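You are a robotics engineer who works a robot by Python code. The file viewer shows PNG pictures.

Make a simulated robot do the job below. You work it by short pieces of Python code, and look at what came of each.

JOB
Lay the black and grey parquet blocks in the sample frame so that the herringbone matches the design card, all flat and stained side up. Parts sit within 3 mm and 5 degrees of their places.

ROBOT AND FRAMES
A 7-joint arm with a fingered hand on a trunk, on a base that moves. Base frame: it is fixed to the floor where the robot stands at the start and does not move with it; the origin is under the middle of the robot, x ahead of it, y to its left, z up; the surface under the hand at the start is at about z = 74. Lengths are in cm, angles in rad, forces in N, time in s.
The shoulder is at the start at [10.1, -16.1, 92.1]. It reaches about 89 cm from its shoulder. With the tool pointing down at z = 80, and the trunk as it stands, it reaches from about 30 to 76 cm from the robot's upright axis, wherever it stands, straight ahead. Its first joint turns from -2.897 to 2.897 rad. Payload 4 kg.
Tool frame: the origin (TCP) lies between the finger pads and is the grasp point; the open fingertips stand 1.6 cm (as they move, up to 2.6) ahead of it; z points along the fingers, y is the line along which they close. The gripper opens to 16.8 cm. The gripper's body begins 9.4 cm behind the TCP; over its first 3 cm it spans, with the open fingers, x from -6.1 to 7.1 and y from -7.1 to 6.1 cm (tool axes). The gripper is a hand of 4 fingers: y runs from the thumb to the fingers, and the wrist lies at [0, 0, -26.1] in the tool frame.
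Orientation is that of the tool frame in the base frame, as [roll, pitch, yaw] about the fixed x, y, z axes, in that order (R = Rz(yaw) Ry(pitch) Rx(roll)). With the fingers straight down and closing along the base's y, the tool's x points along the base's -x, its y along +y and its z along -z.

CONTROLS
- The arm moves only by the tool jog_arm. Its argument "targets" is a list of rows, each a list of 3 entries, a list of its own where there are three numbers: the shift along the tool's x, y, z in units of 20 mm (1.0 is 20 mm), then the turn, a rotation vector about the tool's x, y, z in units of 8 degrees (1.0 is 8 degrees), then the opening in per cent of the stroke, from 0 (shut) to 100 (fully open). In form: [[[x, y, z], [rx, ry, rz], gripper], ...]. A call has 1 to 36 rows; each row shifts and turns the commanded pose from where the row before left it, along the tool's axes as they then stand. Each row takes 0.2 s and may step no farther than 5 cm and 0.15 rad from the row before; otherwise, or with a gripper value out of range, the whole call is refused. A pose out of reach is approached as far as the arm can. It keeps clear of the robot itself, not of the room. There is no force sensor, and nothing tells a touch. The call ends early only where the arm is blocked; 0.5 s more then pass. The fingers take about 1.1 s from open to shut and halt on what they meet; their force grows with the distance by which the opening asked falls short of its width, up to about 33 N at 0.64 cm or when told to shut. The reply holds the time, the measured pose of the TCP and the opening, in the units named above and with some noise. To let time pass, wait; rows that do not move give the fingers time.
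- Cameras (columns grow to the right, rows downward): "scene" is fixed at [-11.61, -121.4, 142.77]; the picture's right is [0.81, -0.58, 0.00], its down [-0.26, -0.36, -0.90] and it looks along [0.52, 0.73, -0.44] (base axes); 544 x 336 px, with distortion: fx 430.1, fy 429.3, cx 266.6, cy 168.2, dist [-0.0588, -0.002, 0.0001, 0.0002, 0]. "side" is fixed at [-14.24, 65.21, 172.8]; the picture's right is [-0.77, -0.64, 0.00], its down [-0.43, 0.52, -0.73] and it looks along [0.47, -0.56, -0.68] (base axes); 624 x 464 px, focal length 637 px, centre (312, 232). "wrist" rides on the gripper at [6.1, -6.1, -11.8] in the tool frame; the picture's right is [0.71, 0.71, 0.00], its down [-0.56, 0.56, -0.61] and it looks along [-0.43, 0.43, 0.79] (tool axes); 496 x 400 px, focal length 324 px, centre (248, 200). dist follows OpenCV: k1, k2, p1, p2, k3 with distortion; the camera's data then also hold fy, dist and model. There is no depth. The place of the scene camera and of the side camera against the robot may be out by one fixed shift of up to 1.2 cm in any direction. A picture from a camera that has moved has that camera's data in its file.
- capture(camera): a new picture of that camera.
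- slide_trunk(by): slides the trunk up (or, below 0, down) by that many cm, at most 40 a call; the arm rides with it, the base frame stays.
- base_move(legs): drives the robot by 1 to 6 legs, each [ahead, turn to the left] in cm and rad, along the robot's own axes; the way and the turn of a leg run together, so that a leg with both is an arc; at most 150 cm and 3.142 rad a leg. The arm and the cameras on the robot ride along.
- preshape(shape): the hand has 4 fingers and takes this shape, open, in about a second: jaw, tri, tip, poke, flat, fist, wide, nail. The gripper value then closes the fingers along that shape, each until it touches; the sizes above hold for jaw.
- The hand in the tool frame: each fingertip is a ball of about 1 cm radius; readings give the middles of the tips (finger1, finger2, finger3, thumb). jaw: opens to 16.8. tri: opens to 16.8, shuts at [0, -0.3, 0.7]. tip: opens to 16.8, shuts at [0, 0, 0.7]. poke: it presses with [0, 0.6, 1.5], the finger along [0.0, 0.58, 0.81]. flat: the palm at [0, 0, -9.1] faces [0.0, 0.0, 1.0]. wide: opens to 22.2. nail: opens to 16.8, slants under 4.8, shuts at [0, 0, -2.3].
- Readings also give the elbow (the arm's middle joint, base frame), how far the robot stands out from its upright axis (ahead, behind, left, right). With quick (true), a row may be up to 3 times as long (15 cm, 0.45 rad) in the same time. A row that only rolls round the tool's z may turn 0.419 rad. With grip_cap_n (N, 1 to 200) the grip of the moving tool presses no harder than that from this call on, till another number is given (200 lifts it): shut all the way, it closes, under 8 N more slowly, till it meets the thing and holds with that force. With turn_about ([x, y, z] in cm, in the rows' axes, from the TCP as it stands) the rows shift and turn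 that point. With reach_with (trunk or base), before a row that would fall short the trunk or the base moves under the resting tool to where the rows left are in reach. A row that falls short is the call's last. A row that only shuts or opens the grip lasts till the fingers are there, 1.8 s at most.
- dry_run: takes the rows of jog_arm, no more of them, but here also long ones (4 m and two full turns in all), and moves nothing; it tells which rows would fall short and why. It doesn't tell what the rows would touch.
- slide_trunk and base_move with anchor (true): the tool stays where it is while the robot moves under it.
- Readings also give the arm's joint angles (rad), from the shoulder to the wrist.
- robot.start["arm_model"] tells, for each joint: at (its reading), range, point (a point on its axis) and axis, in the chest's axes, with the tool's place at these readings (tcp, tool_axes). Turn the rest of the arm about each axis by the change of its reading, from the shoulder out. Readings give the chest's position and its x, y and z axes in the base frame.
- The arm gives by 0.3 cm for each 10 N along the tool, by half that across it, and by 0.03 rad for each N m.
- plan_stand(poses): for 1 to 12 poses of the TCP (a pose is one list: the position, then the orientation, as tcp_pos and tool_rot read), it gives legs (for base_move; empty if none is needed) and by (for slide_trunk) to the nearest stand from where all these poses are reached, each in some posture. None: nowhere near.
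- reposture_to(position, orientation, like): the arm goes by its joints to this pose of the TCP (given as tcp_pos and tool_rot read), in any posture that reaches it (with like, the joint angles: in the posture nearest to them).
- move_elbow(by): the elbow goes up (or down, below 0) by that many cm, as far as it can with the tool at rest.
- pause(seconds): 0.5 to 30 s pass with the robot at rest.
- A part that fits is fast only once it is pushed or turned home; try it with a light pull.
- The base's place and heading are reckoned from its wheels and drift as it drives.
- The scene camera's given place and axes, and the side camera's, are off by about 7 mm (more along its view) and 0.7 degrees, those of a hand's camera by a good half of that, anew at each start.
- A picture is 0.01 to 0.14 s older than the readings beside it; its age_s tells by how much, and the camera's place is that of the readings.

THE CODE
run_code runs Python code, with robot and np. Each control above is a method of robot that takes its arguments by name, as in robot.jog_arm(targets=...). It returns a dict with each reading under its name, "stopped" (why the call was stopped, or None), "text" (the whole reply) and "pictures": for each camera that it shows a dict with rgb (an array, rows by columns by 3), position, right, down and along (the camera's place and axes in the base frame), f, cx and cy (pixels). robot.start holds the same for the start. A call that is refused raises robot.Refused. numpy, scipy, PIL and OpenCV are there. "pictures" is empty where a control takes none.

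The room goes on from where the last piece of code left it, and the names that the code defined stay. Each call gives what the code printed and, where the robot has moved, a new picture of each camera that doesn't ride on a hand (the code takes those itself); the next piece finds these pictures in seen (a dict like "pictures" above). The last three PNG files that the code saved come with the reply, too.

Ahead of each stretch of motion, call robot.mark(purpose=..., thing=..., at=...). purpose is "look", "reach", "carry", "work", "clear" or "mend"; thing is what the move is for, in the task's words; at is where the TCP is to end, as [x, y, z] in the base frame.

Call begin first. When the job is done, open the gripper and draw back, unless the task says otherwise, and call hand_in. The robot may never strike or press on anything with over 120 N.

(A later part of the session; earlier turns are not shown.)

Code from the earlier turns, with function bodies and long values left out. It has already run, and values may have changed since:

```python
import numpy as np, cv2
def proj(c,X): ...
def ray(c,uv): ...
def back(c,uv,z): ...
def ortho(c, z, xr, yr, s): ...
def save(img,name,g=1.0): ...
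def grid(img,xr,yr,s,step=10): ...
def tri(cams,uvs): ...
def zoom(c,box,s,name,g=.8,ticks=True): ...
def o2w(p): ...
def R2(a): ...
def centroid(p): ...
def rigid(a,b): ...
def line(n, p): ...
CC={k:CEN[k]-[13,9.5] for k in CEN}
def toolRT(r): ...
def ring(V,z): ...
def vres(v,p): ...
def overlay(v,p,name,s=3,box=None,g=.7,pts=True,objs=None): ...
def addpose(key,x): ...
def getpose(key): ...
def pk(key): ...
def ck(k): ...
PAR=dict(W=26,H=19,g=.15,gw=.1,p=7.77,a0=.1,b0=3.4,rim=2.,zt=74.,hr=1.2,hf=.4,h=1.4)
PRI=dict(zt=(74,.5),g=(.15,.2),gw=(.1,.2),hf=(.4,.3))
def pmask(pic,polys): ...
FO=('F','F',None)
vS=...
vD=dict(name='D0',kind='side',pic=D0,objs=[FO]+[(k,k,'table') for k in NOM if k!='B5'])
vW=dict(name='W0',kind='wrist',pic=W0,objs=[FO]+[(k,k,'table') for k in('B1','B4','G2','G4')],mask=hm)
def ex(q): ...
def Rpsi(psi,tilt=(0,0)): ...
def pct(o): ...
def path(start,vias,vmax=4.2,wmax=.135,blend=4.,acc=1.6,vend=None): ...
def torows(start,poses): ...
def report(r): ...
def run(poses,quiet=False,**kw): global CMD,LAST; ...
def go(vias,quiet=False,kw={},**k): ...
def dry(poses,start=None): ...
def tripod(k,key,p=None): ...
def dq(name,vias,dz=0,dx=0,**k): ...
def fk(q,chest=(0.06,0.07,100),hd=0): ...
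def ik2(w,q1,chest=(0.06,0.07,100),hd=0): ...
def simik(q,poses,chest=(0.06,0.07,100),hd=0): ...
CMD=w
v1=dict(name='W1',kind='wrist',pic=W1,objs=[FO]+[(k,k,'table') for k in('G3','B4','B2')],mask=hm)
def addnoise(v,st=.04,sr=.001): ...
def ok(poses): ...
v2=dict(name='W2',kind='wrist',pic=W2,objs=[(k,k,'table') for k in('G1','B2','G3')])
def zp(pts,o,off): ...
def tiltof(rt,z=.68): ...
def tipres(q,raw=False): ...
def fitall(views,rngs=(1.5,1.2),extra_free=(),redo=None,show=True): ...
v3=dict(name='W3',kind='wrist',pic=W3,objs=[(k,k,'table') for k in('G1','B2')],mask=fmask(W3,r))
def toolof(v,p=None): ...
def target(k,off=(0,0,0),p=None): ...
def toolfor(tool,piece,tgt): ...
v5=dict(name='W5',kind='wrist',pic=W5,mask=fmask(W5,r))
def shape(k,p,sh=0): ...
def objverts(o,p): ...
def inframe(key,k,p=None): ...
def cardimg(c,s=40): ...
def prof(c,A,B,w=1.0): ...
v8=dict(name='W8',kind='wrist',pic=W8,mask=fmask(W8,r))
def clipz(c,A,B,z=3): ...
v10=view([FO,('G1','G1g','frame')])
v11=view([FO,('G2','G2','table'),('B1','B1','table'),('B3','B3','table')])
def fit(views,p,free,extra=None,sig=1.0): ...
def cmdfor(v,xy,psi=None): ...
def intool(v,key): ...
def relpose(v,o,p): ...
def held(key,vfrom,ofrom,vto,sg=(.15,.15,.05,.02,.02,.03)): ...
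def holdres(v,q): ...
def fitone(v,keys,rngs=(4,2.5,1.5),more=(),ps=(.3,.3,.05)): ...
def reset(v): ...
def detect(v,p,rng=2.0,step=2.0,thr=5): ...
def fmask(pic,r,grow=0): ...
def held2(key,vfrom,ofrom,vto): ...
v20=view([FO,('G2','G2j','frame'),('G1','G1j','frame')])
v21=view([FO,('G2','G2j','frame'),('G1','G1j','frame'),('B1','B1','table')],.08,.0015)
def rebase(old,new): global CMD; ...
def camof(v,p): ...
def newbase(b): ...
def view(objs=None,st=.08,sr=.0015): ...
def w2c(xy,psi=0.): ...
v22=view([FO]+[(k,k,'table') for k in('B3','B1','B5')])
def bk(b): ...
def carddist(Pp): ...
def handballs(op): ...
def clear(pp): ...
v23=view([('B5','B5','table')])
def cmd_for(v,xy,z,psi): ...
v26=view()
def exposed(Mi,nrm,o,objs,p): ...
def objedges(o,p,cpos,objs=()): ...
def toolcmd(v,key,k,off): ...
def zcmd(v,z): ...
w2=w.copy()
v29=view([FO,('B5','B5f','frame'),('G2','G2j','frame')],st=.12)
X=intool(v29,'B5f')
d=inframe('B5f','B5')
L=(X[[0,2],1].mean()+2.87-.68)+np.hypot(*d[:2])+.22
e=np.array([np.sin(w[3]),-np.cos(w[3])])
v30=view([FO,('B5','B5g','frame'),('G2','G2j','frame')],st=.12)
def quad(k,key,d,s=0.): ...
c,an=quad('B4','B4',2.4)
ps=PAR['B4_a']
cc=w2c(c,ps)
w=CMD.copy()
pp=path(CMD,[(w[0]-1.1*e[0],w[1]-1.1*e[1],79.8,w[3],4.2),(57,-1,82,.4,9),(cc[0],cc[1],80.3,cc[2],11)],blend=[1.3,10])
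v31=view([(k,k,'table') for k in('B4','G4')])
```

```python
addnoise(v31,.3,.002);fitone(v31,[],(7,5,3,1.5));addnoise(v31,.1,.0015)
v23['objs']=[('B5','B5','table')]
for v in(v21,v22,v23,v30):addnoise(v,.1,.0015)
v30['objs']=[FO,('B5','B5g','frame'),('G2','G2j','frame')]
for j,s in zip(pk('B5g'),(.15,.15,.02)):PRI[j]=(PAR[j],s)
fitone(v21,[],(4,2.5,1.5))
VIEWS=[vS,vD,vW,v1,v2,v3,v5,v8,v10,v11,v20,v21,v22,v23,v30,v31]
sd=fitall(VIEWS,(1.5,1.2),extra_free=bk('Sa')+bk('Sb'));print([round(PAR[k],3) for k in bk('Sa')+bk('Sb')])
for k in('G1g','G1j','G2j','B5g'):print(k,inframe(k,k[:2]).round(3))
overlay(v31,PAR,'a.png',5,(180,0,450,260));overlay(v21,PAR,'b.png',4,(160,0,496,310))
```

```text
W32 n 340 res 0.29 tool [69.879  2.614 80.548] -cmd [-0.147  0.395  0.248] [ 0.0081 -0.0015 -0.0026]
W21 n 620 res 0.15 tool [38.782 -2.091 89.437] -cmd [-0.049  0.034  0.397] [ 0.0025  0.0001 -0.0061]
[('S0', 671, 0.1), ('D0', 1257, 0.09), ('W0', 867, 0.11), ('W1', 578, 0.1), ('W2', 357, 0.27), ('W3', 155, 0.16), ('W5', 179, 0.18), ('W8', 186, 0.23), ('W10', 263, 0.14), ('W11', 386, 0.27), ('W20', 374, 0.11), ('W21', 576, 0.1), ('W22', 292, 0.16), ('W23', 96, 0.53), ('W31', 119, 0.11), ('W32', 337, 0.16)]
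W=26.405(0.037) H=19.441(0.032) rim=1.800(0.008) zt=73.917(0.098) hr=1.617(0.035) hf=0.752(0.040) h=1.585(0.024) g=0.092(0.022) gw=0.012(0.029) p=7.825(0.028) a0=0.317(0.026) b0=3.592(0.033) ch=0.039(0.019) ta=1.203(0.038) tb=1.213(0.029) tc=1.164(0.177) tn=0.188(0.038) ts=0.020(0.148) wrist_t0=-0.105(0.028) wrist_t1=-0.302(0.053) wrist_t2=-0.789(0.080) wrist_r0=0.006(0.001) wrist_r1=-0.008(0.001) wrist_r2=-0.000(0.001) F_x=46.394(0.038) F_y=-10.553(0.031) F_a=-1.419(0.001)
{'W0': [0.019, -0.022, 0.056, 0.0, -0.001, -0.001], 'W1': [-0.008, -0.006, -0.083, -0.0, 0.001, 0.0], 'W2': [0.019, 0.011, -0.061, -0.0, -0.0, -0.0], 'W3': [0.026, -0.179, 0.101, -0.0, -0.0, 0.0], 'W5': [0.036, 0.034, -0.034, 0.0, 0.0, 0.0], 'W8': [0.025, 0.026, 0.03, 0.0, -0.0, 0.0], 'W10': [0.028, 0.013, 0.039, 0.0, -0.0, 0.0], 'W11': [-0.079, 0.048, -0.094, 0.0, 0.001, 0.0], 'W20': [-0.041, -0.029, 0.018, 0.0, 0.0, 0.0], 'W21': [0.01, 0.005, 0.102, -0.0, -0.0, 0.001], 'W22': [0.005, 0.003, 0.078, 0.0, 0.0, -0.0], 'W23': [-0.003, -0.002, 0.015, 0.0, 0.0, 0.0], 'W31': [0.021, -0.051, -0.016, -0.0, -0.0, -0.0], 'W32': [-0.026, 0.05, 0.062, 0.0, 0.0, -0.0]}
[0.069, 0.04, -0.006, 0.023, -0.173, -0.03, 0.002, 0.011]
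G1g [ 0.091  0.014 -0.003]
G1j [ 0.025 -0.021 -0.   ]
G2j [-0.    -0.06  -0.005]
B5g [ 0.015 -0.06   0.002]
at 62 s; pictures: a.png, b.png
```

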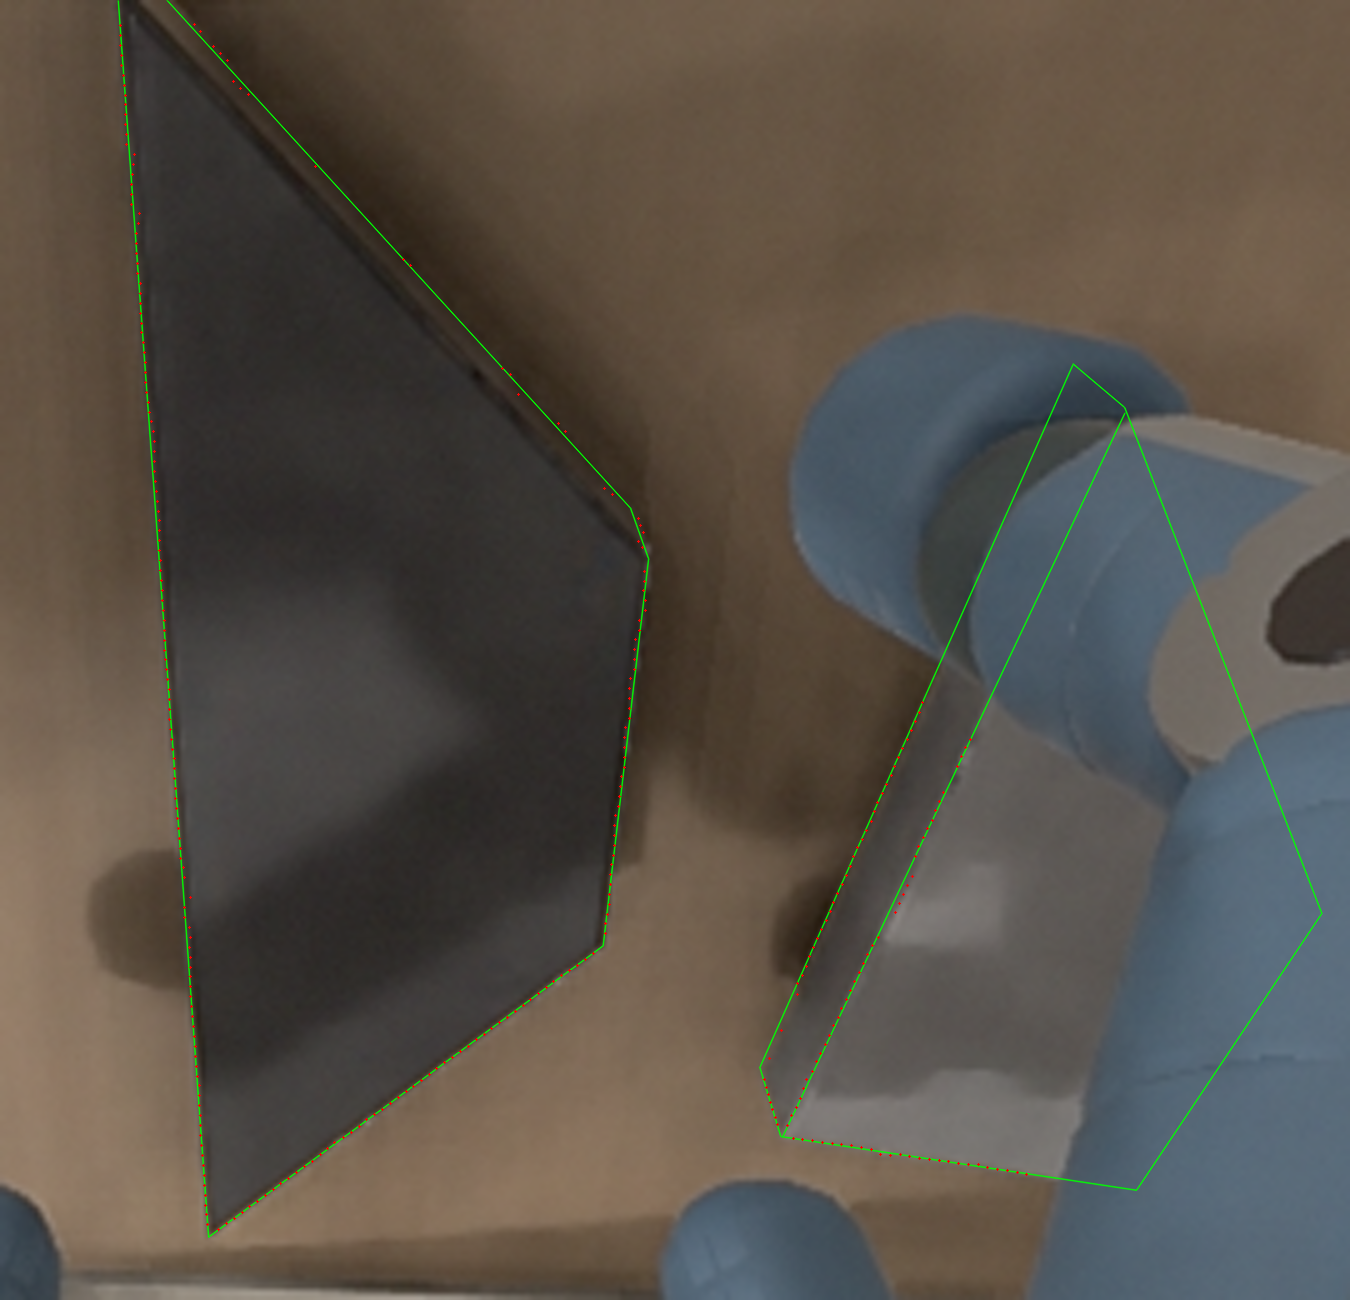

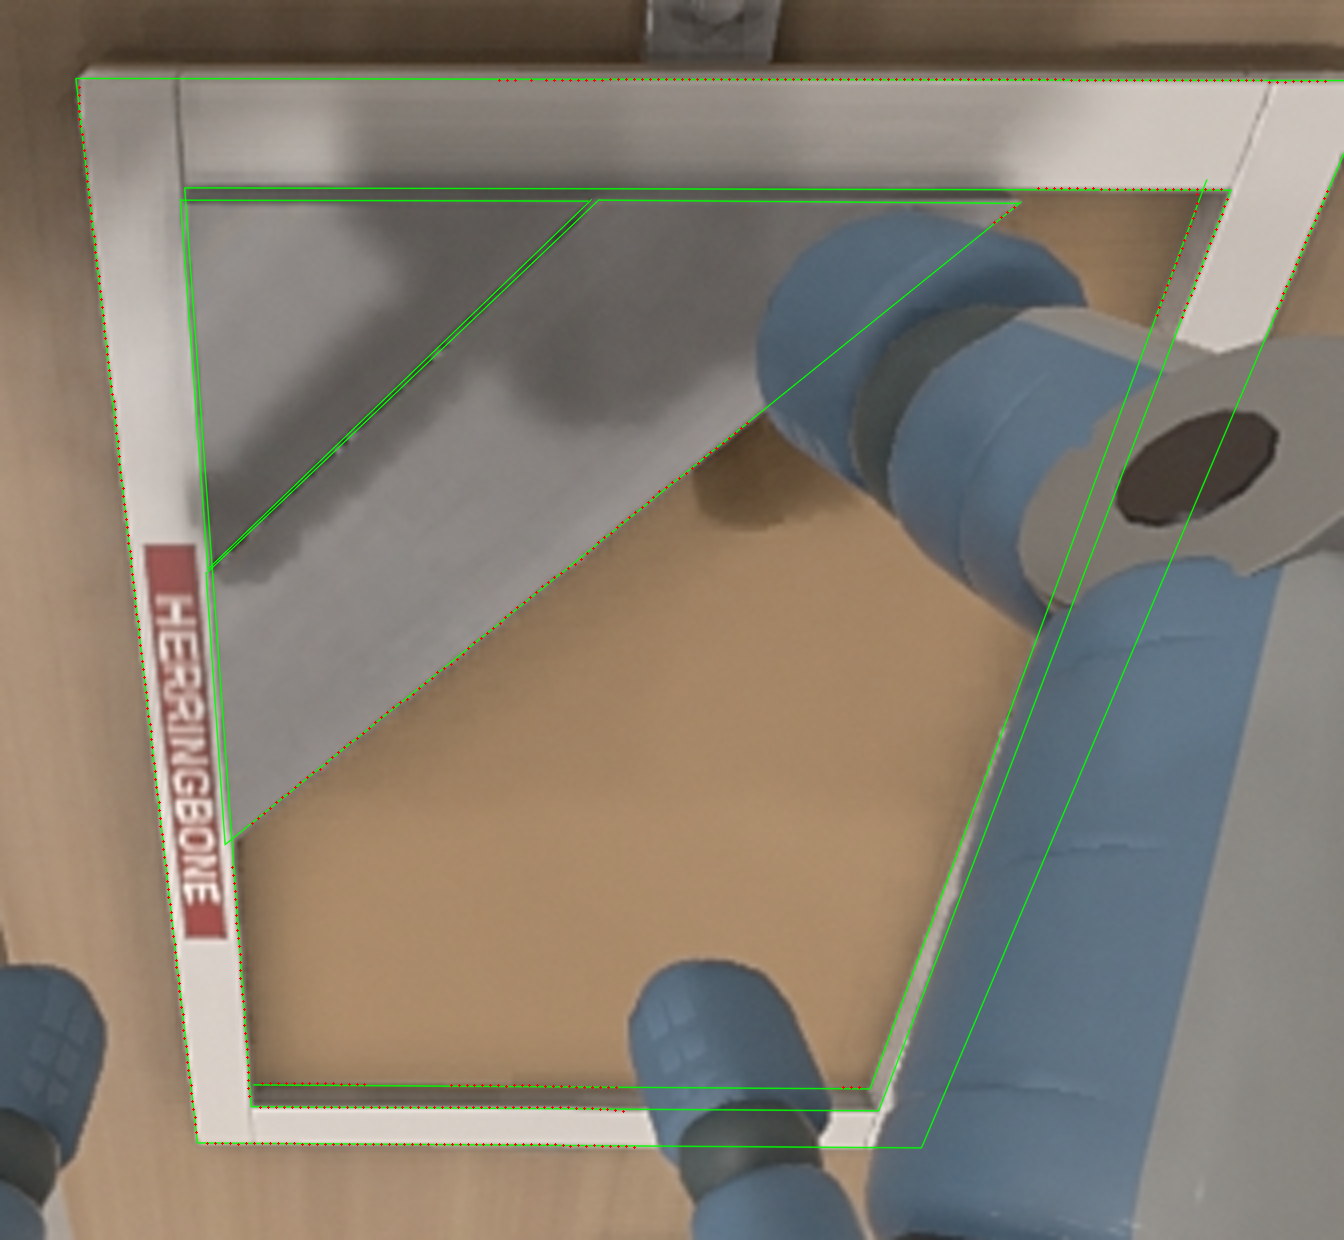

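```python
c,an=quad('B4','B4',2.42);g=cmd_for(v31,c,PAR['zt']+2.35,PAR['B4_a']);print(c,g,toolof(v31)[1]-v31['cmd'][:3])
pp=path(CMD,[(g[0],g[1],78.3,g[3],9.0),(g[0],g[1],g[2],g[3],8.9)],blend=.8,vmax=1.6,acc=1.0,vend=.6)
pp=np.vstack([pp,[[*g,6.7,0,0]]]);clear(pp)
r=run(pp,grip_cap_n=7)
addpose('B4b',getpose('B4'));v32=view([('B4','B4b','table'),('G4','G4','table')],st=.12);fitone(v32,['B4b'],(5,3,2,1.5));print(intool(v32,'B4b').round(2),getpose('B4'))
overlay(v32,PAR,'a.png',3)
```

```text
[70.02669294  2.21327056] [70.20195784  1.90310542 76.075152    0.96852161] [-0.1757747   0.3098806   0.19187746]
card clearance (np.float64(4.4), 4, [-7.4, 0.0, -5.5, 1.8]) table back edge 9.4
t 64.9 stopped None tcp [70.    2.11 76.08] psi 0.9760 err [-0.2   0.21  0.  ] [ 0.0036  0.001  -0.0075] open 7.39 
 tips [[4.65, -0.06, 0.65], [0.0, 4.75, 0.54], [-4.54, 0.01, 0.55], [-0.03, -4.51, 0.7]] 
 q [-0.035, -0.934, 1.079, 1.243, -0.007, 0.822, 0.96] chest [6.24, -2.39, 109.9]
W33 n 275 res 0.14 tool [69.96   2.107 76.087] -cmd [-0.242  0.203  0.012] [ 0.0042 -0.0009 -0.007 ]
  B4b pose [69.658  2.046  0.979] inframe [-17.922  30.4     2.398] z,rx,ry [0, 0, 0] sd [0.031, 0.045, 0.002]
[[-7.43  4.03  2.16]
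 [ 0.27  4.    2.15]
 [ 3.98  0.27  2.16]
 [ 3.95 -7.43  2.2 ]] [69.73784058  2.17077115  0.97468576]
at 65 s; pictures: scene, side, a.png
```

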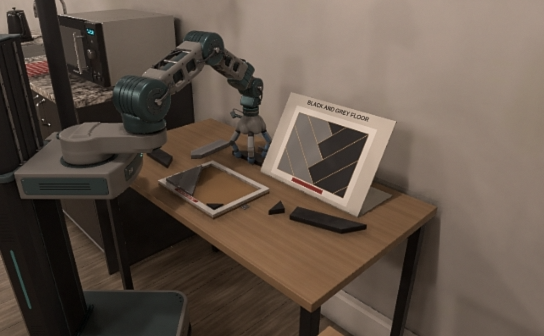

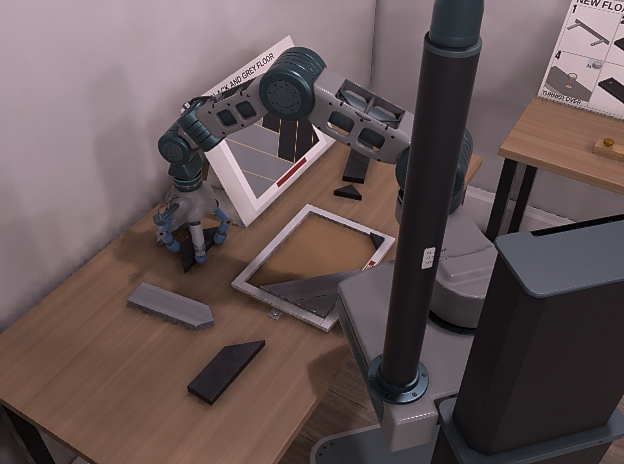

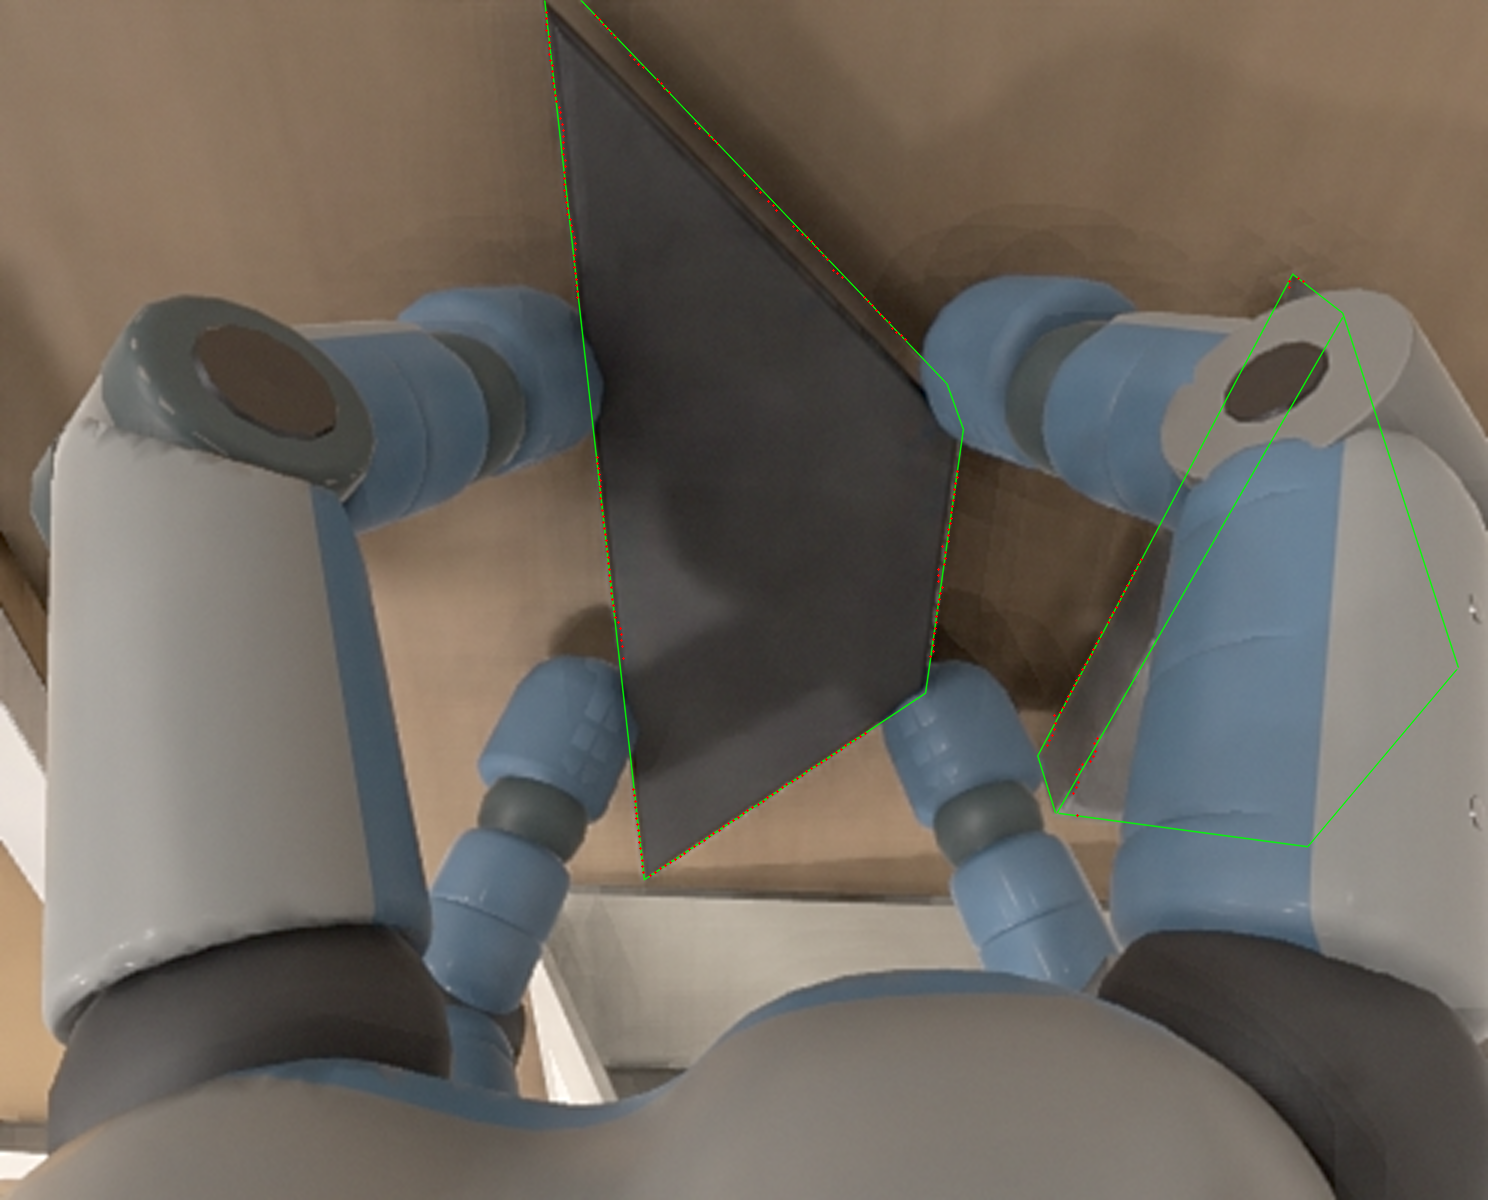

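```python
def carry_target(v,key,k,off):
    R,t=toolof(v);a=toolfor((t[0],t[1],np.arctan2(R[1,0],R[0,0])),getpose(key),target(k,np.array(off,float)))
    g=w2c(a[:2],a[2]);da=(target(k)[2]-PAR[key+'_a']+np.pi)%(2*np.pi)-np.pi;want=v['cmd'][3]+da
    g[2]=want+(g[2]-want+np.pi)%(2*np.pi)-np.pi;return g
tl=carry_target(v32,'B4b','B4',(-.05,.1,0));print(tl)
robot.mark(purpose='carry',thing='black trapezoid parquet block',at=[float(tl[0]),float(tl[1]),77.7])
x,y,z,ps,op=CMD[:5]
lift=path(CMD,[(x,y,77.9,ps,op)],vmax=1.0,acc=.8,vend=2)
pp=path(lift[-1],[(x-1,y,79.8,ps,op),(55,-4,80,ps-.9,op),(tl[0],tl[1],79.6,tl[2],op),(tl[0],tl[1],78.65,tl[2],op)],blend=[1.5,8,1],vmax=3.8,vend=.9);clear(pp);assert ok(np.vstack([lift,pp,pp[-1]+[0,0,-1.2,-.03,0,0,0]]))
run(lift,quiet=True)
def holdcheck(vg,key,n=120):
    vv=view([]);vv['objs']=[held(key+'_l',vg,[o for o in vg['objs'] if o[1]==key][0],vv)];fitone(vv,[key+'_l'],(3,2,1.5))
    assert np.abs(intool(vv,key+'_l')-intool(vg,key)).max()<.35 and len(vv['det'])>n and np.median(np.abs(vres(vv,PAR)))<.4;return vv
vv=holdcheck(v32,'B4b')
r=run(pp)
v34=view(st=.15);v34['objs']=[FO,held('B4d',v32,v32['objs'][0],v34,(.08,.08,.04,.015,.015,.01)),('G2','G2j','frame'),('G1','G1j','frame'),('B5','B5g','frame')]
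fitone(v34,['B4d'],(5,3.5,2,1.5));overlay(v34,PAR,'a.png',3);zoom(v34['pic'],(170,230,350,350),8,'b.png',.6)
```

```text
[ 42.41536848 -20.43678464  -1.42359355]
card clearance (np.float64(2.5), 2, [0.0, 7.0, -5.2, 1.8]) table back edge 10.3
W34 n 300 res 0.21 tool [69.964  2.081 77.915] -cmd [-0.237  0.178  0.015] [ 0.0053 -0.0008 -0.0056]
  B4b_l pose [69.645  1.985  0.979] inframe [-17.865  30.378   2.397] z,rx,ry [1.754, -0.007, 0.003] sd [0.084, 0.085, 0.002]
   slip [-0.039  0.007  0.074 -0.002 -0.008 -0.001]
t 70.9 stopped None tcp [ 42.37 -20.34  78.69] psi -1.4210 err [-0.05  0.1   0.04] [-0.0016 -0.001  -0.0026] open 7.4 
 tips [[4.72, 0.03, 0.58], [0.0, 4.71, 0.63], [-4.54, 0.01, 0.55], [0.02, -4.63, 0.7]] 
 q [0.497, -1.129, 0.45, 2.492, 0.002, 0.201, 3.011] chest [6.25, -2.32, 110.15]
W35 n 329 res 0.1 tool [ 42.19  -20.288  78.742] -cmd [-0.225  0.148  0.092] [-0.0039  0.0017 -0.0054]
  B4d pose [ 42.371 -20.053  -1.414] inframe [-0.215  0.078  0.004] z,rx,ry [2.645, -0.011, 0.007] sd [0.065, 0.013, 0.003]
   slip [ 0.011 -0.01   0.009 -0.001  0.008 -0.001]
at 71 s; pictures: scene, side, a.png, b.png
```

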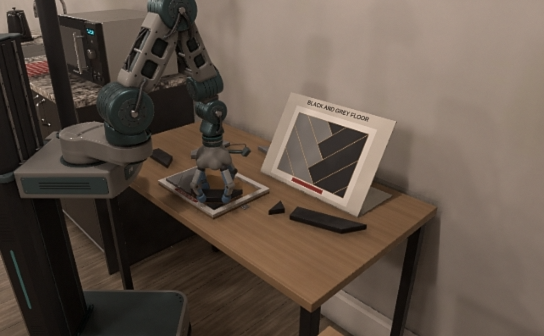

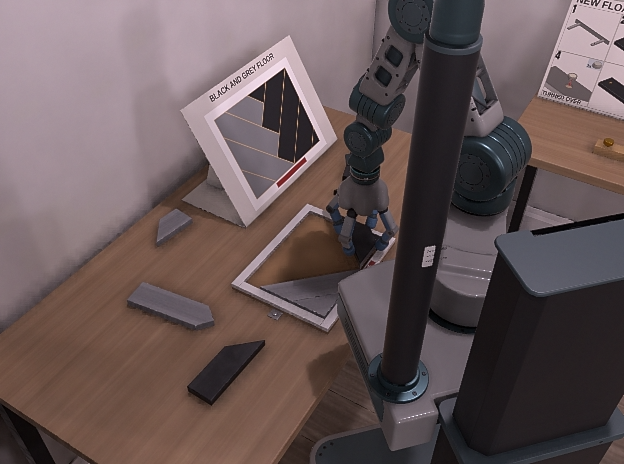

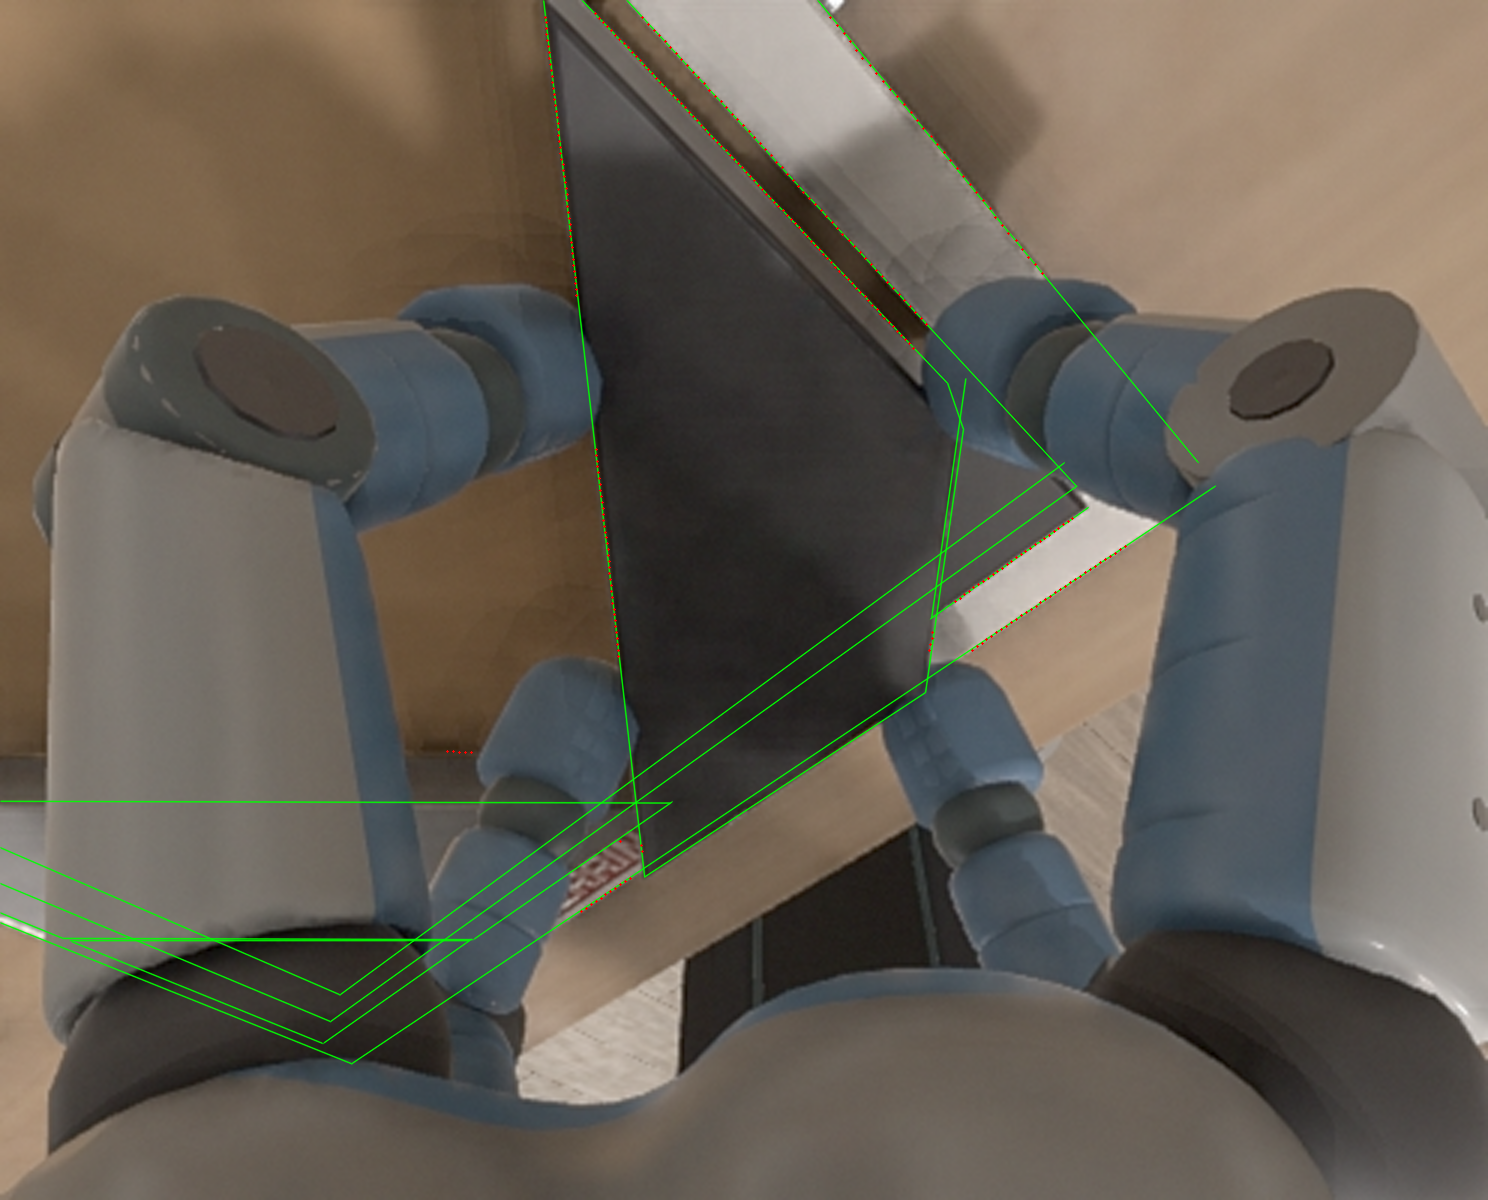

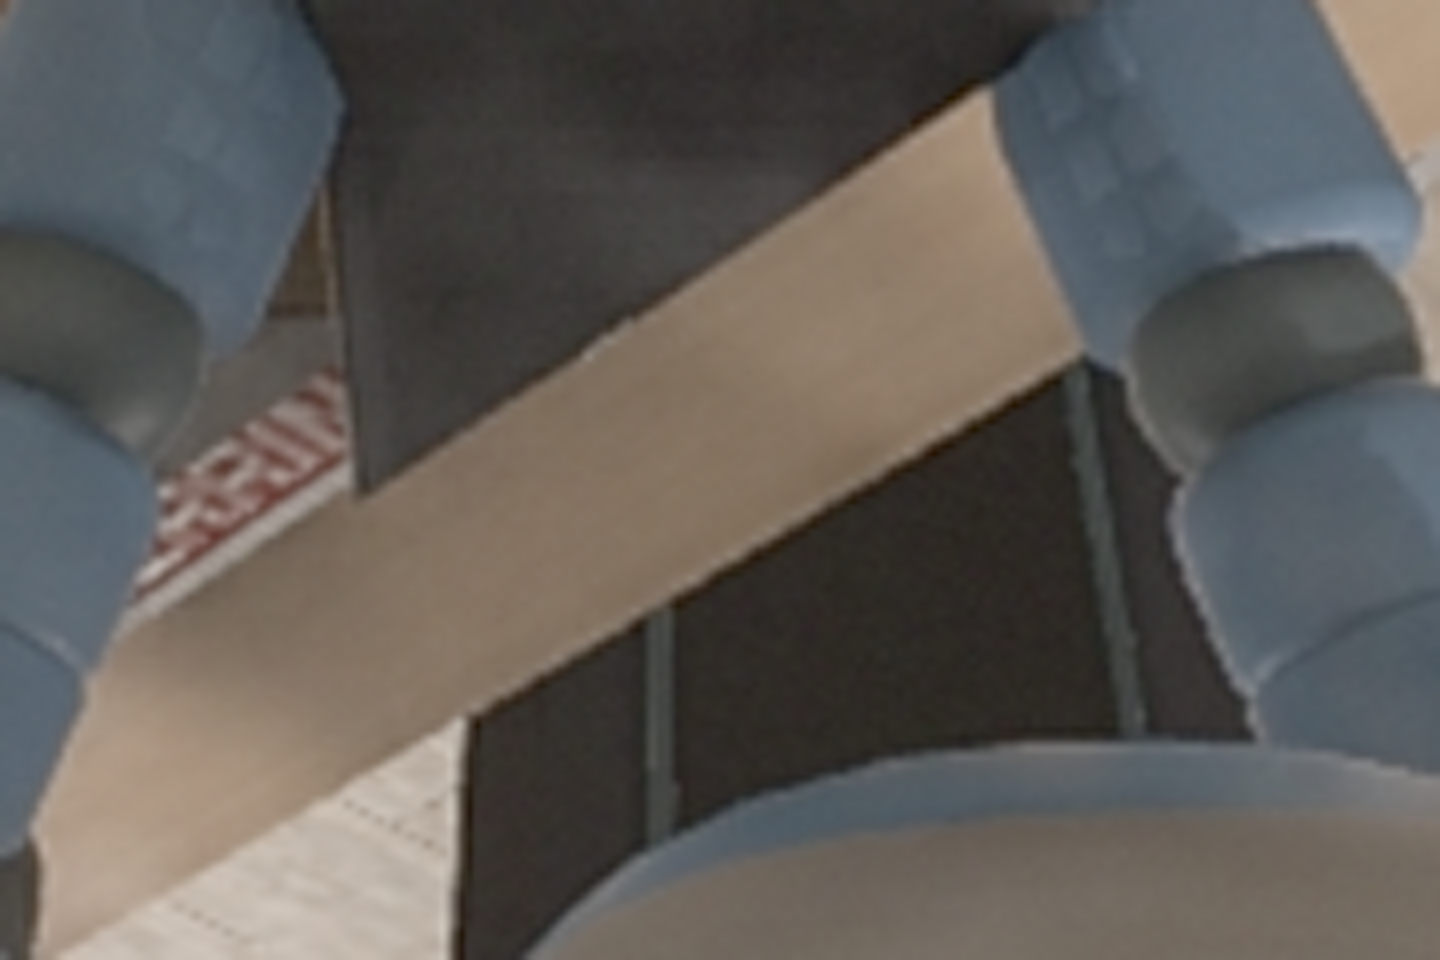

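```python
def f2w(uv,z):
    uv=np.atleast_2d(np.array(uv,float))-[PAR['W']/2,PAR['H']/2];return ring(uv@R2(PAR['F_a']).T+[PAR['F_x'],PAR['F_y']],z)
def w2f(X):return (np.atleast_2d(X)[:,:2]-[PAR['F_x'],PAR['F_y']])@R2(PAR['F_a'])+[PAR['W']/2,PAR['H']/2]
def fortho(v,z,ur,vr,s,g=.65,gridstep=None):
    us=ur[0]+(np.arange(int((ur[1]-ur[0])*s))+.5)/s;vs=vr[1]-(np.arange(int((vr[1]-vr[0])*s))+.5)/s
    U,V=np.meshgrid(us,vs);uv=proj(camof(v,PAR),f2w(np.stack([U.ravel(),V.ravel()],-1),z)).reshape(*U.shape,2).astype(np.float32)
    im=cv2.remap(v['pic']['rgb'].astype(np.float32),uv[...,0]-.5,uv[...,1]-.5,cv2.INTER_CUBIC);im=np.ascontiguousarray((255*(np.clip(im,0,255)/255)**g).astype(np.uint8))
    return im
def fdraw(im,pts,ur,vr,s,col=(0,255,0)):
    q=np.stack([(pts[:,0]-ur[0])*s,(vr[1]-pts[:,1])*s],-1)-.5;cv2.polylines(im,[(q*16).astype(np.int32)],True,col,1,cv2.LINE_AA,4)
def fpoly(k,key=None,off=None):
    x=getpose(key) if key else target(k,np.zeros(3) if off is None else np.array(off,float));return w2f(shape(k,PAR)@R2(x[2]).T+x[:2])
ztop=PAR['zt']+PAR['hf']+PAR['h'];ur=(13.5,17);vr=(-1.2,2.3);ims=[]
for v in(v20,v21,v26,v30):
    if v is v26:fitone(v26,[],(3,1.5))
    for z in(ztop-.04,PAR['zt']+PAR['hf']):
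        im=fortho(v,z,ur,vr,100);fdraw(im,fpoly('G2','G2j'),ur,vr,100);fdraw(im,fpoly('B4'),ur,vr,100,(255,0,0));ims.append(im)
save(np.vstack([np.hstack(ims[0::2]),np.hstack(ims[1::2])]),'a.png')
print(fpoly('G2','G2j').round(2),fpoly('B4').round(2),fpoly('B5','B5g').round(2),fpoly('B4','B4d').round(2))
save(np.hstack([zoom(v11['pic'],(190,250,240,290),14,None,.6),overlay(v11,PAR,None,14,(190,250,240,290),pts=False)]),'b.png')
```

```text
W27 n 158 res 0.24 tool [ 39.814 -24.132  80.124] -cmd [-0.166  0.098  0.044] [-0.0041 -0.0063 -0.0022]
[[ 7.61 -0.06]
 [15.31 -0.1 ]
 [ 0.06 15.31]
 [ 0.02  7.61]] [[14.98  0.01]
 [22.67  0.01]
 [26.39  3.73]
 [26.39 11.43]] [[22.82 -0.05]
 [26.41 -0.04]
 [26.4   3.55]] [[14.78  0.06]
 [22.47  0.09]
 [26.18  3.83]
 [26.15 11.53]]
at 71 s; pictures: a.png, b.png
```

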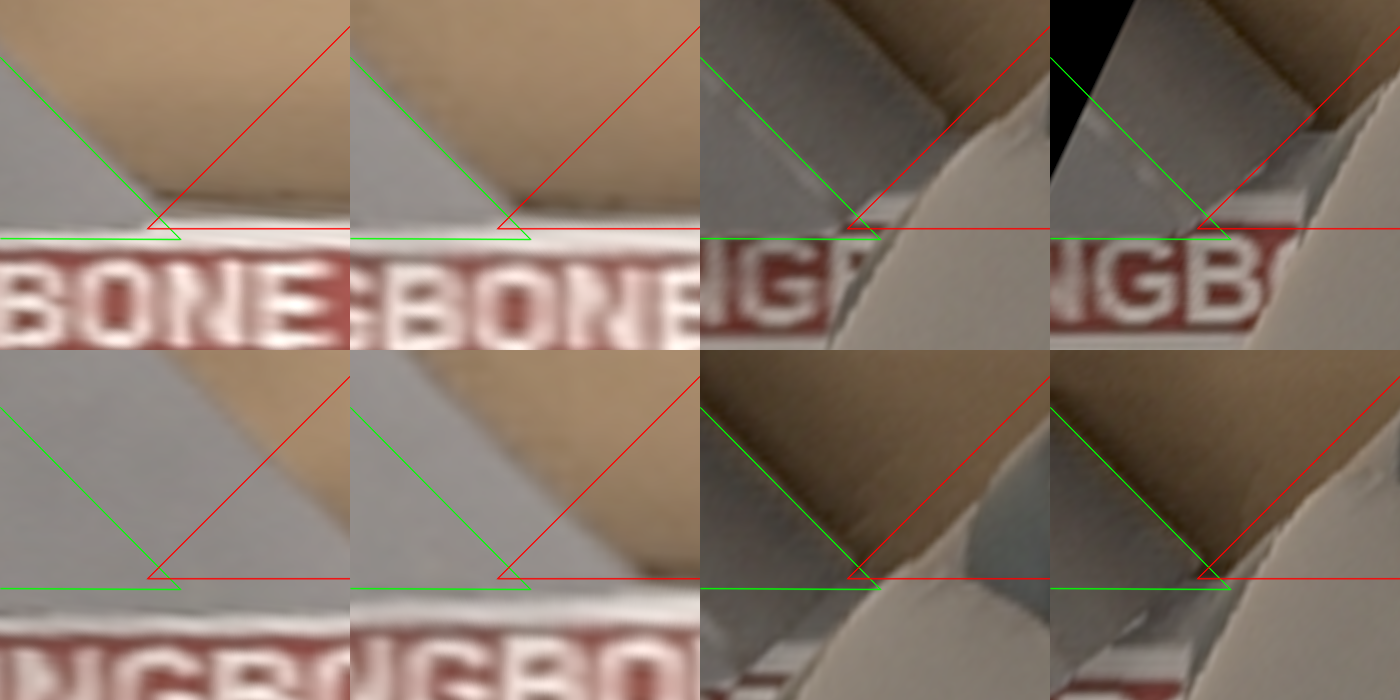

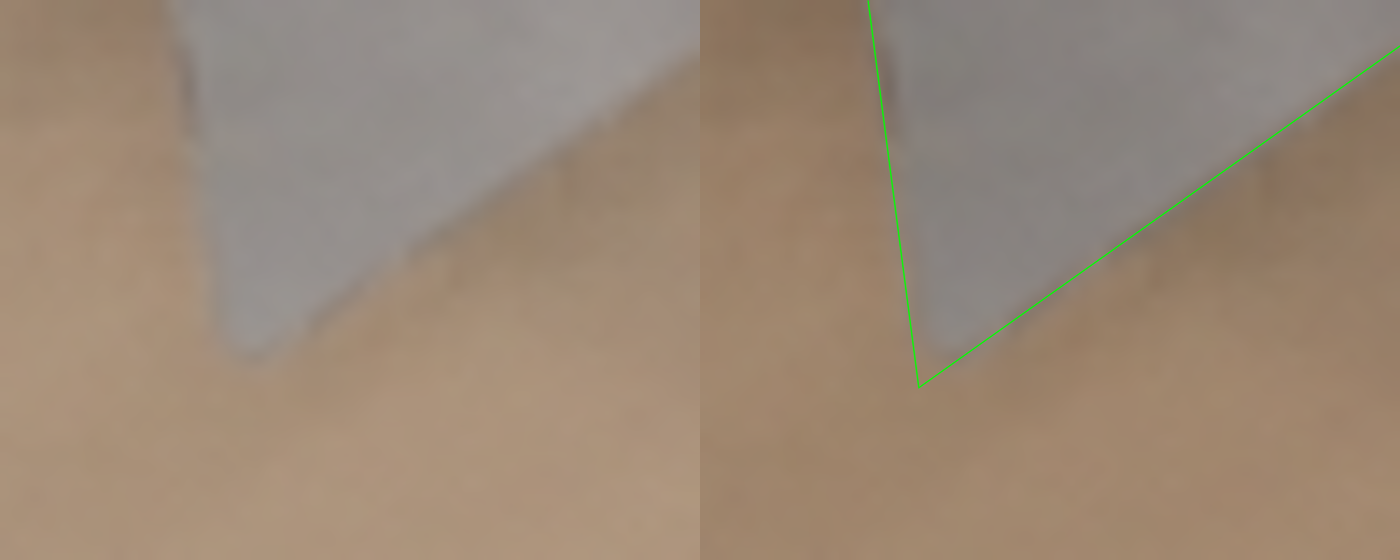

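```python
def about(k,piv,tipoff,th):
    """offset (du,dv,th) of piece k turned by th about frame point piv and shifted by tipoff"""
    c=CC[k]+[PAR['W']/2,PAR['H']/2];d=R2(th)@(c-piv)+piv-c+tipoff;return np.r_[d,th]
addpose('G2j',target('G2',np.array([-.035,-.005,-.002])))
offB4=about('B4',np.array([14.98,0.01]),np.array([.06,.045]),.022);print(offB4)
a=toolcmd(v34,'B4d','B4',offB4);print(a,CMD);op=CMD[4];z=CMD[2]
r=run([[a[0],a[1],z-.1,a[2],op,0,0],[a[0],a[1],z-.22,a[2],op,0,0]],grip_cap_n=3.5)
PLACED=[('G2','G2j','frame'),('G1','G1j','frame'),('B5','B5g','frame')]
def look_held(key,vprev,st=.15,sg=(.08,.08,.05,.015,.015,.01),rngs=(5,3.5,2,1.5)):
    v=view(st=st);o0=vprev['hold'][0] if 'hold' in vprev else vprev['objs'][0];v['objs']=[FO,held(key,vprev,o0,v,sg)]+PLACED;fitone(v,[key],rngs)
    X=objverts(v['objs'][1],PAR);n=len(X)//4;print(np.c_[w2f(X[n:2*n]),X[n:2*n,2]-ztop].round(2).tolist());return v
v35=look_held('B4e',v34);overlay(v35,PAR,'a.png',3)
```

```text
[-0.03445885  0.20277183  0.022     ]
[ 42.56966033 -20.60025303  -1.40600093] [ 42.41536848 -20.43678464  78.65        -1.42359355   6.7          0.           0.        ]
t 71.8 stopped None tcp [ 42.56 -20.36  78.58] psi -1.4050 err [-0.01  0.24  0.15] [-0.0036  0.003  -0.001 ] open 7.51 
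 tips [[4.8, 0.0, 0.57], [0.0, 4.71, 0.63], [-4.57, 0.02, 0.62], [0.06, -4.56, 0.62]] 
 q [0.557, -1.197, 0.485, 2.443, 0.002, 0.216, 3.005] chest [6.07, -2.32, 110.3]
W36 n 316 res 0.11 tool [ 42.392 -20.444  78.569] -cmd [-0.177  0.156  0.139] [-0.0023  0.0022 -0.0031]
  B4e pose [ 42.561 -20.211  -1.399] inframe [-0.031  0.242  0.02 ] z,rx,ry [2.468, -0.014, 0.005] sd [0.068, 0.015, 0.003]
   slip [ 0.003  0.012  0.003 -0.     0.002 -0.   ]
[[15.04, 0.11, 0.07], [22.73, 0.26, 0.17], [26.38, 4.05, 0.19], [26.23, 11.75, 0.13]]
at 72 s; pictures: scene, side, a.png
```

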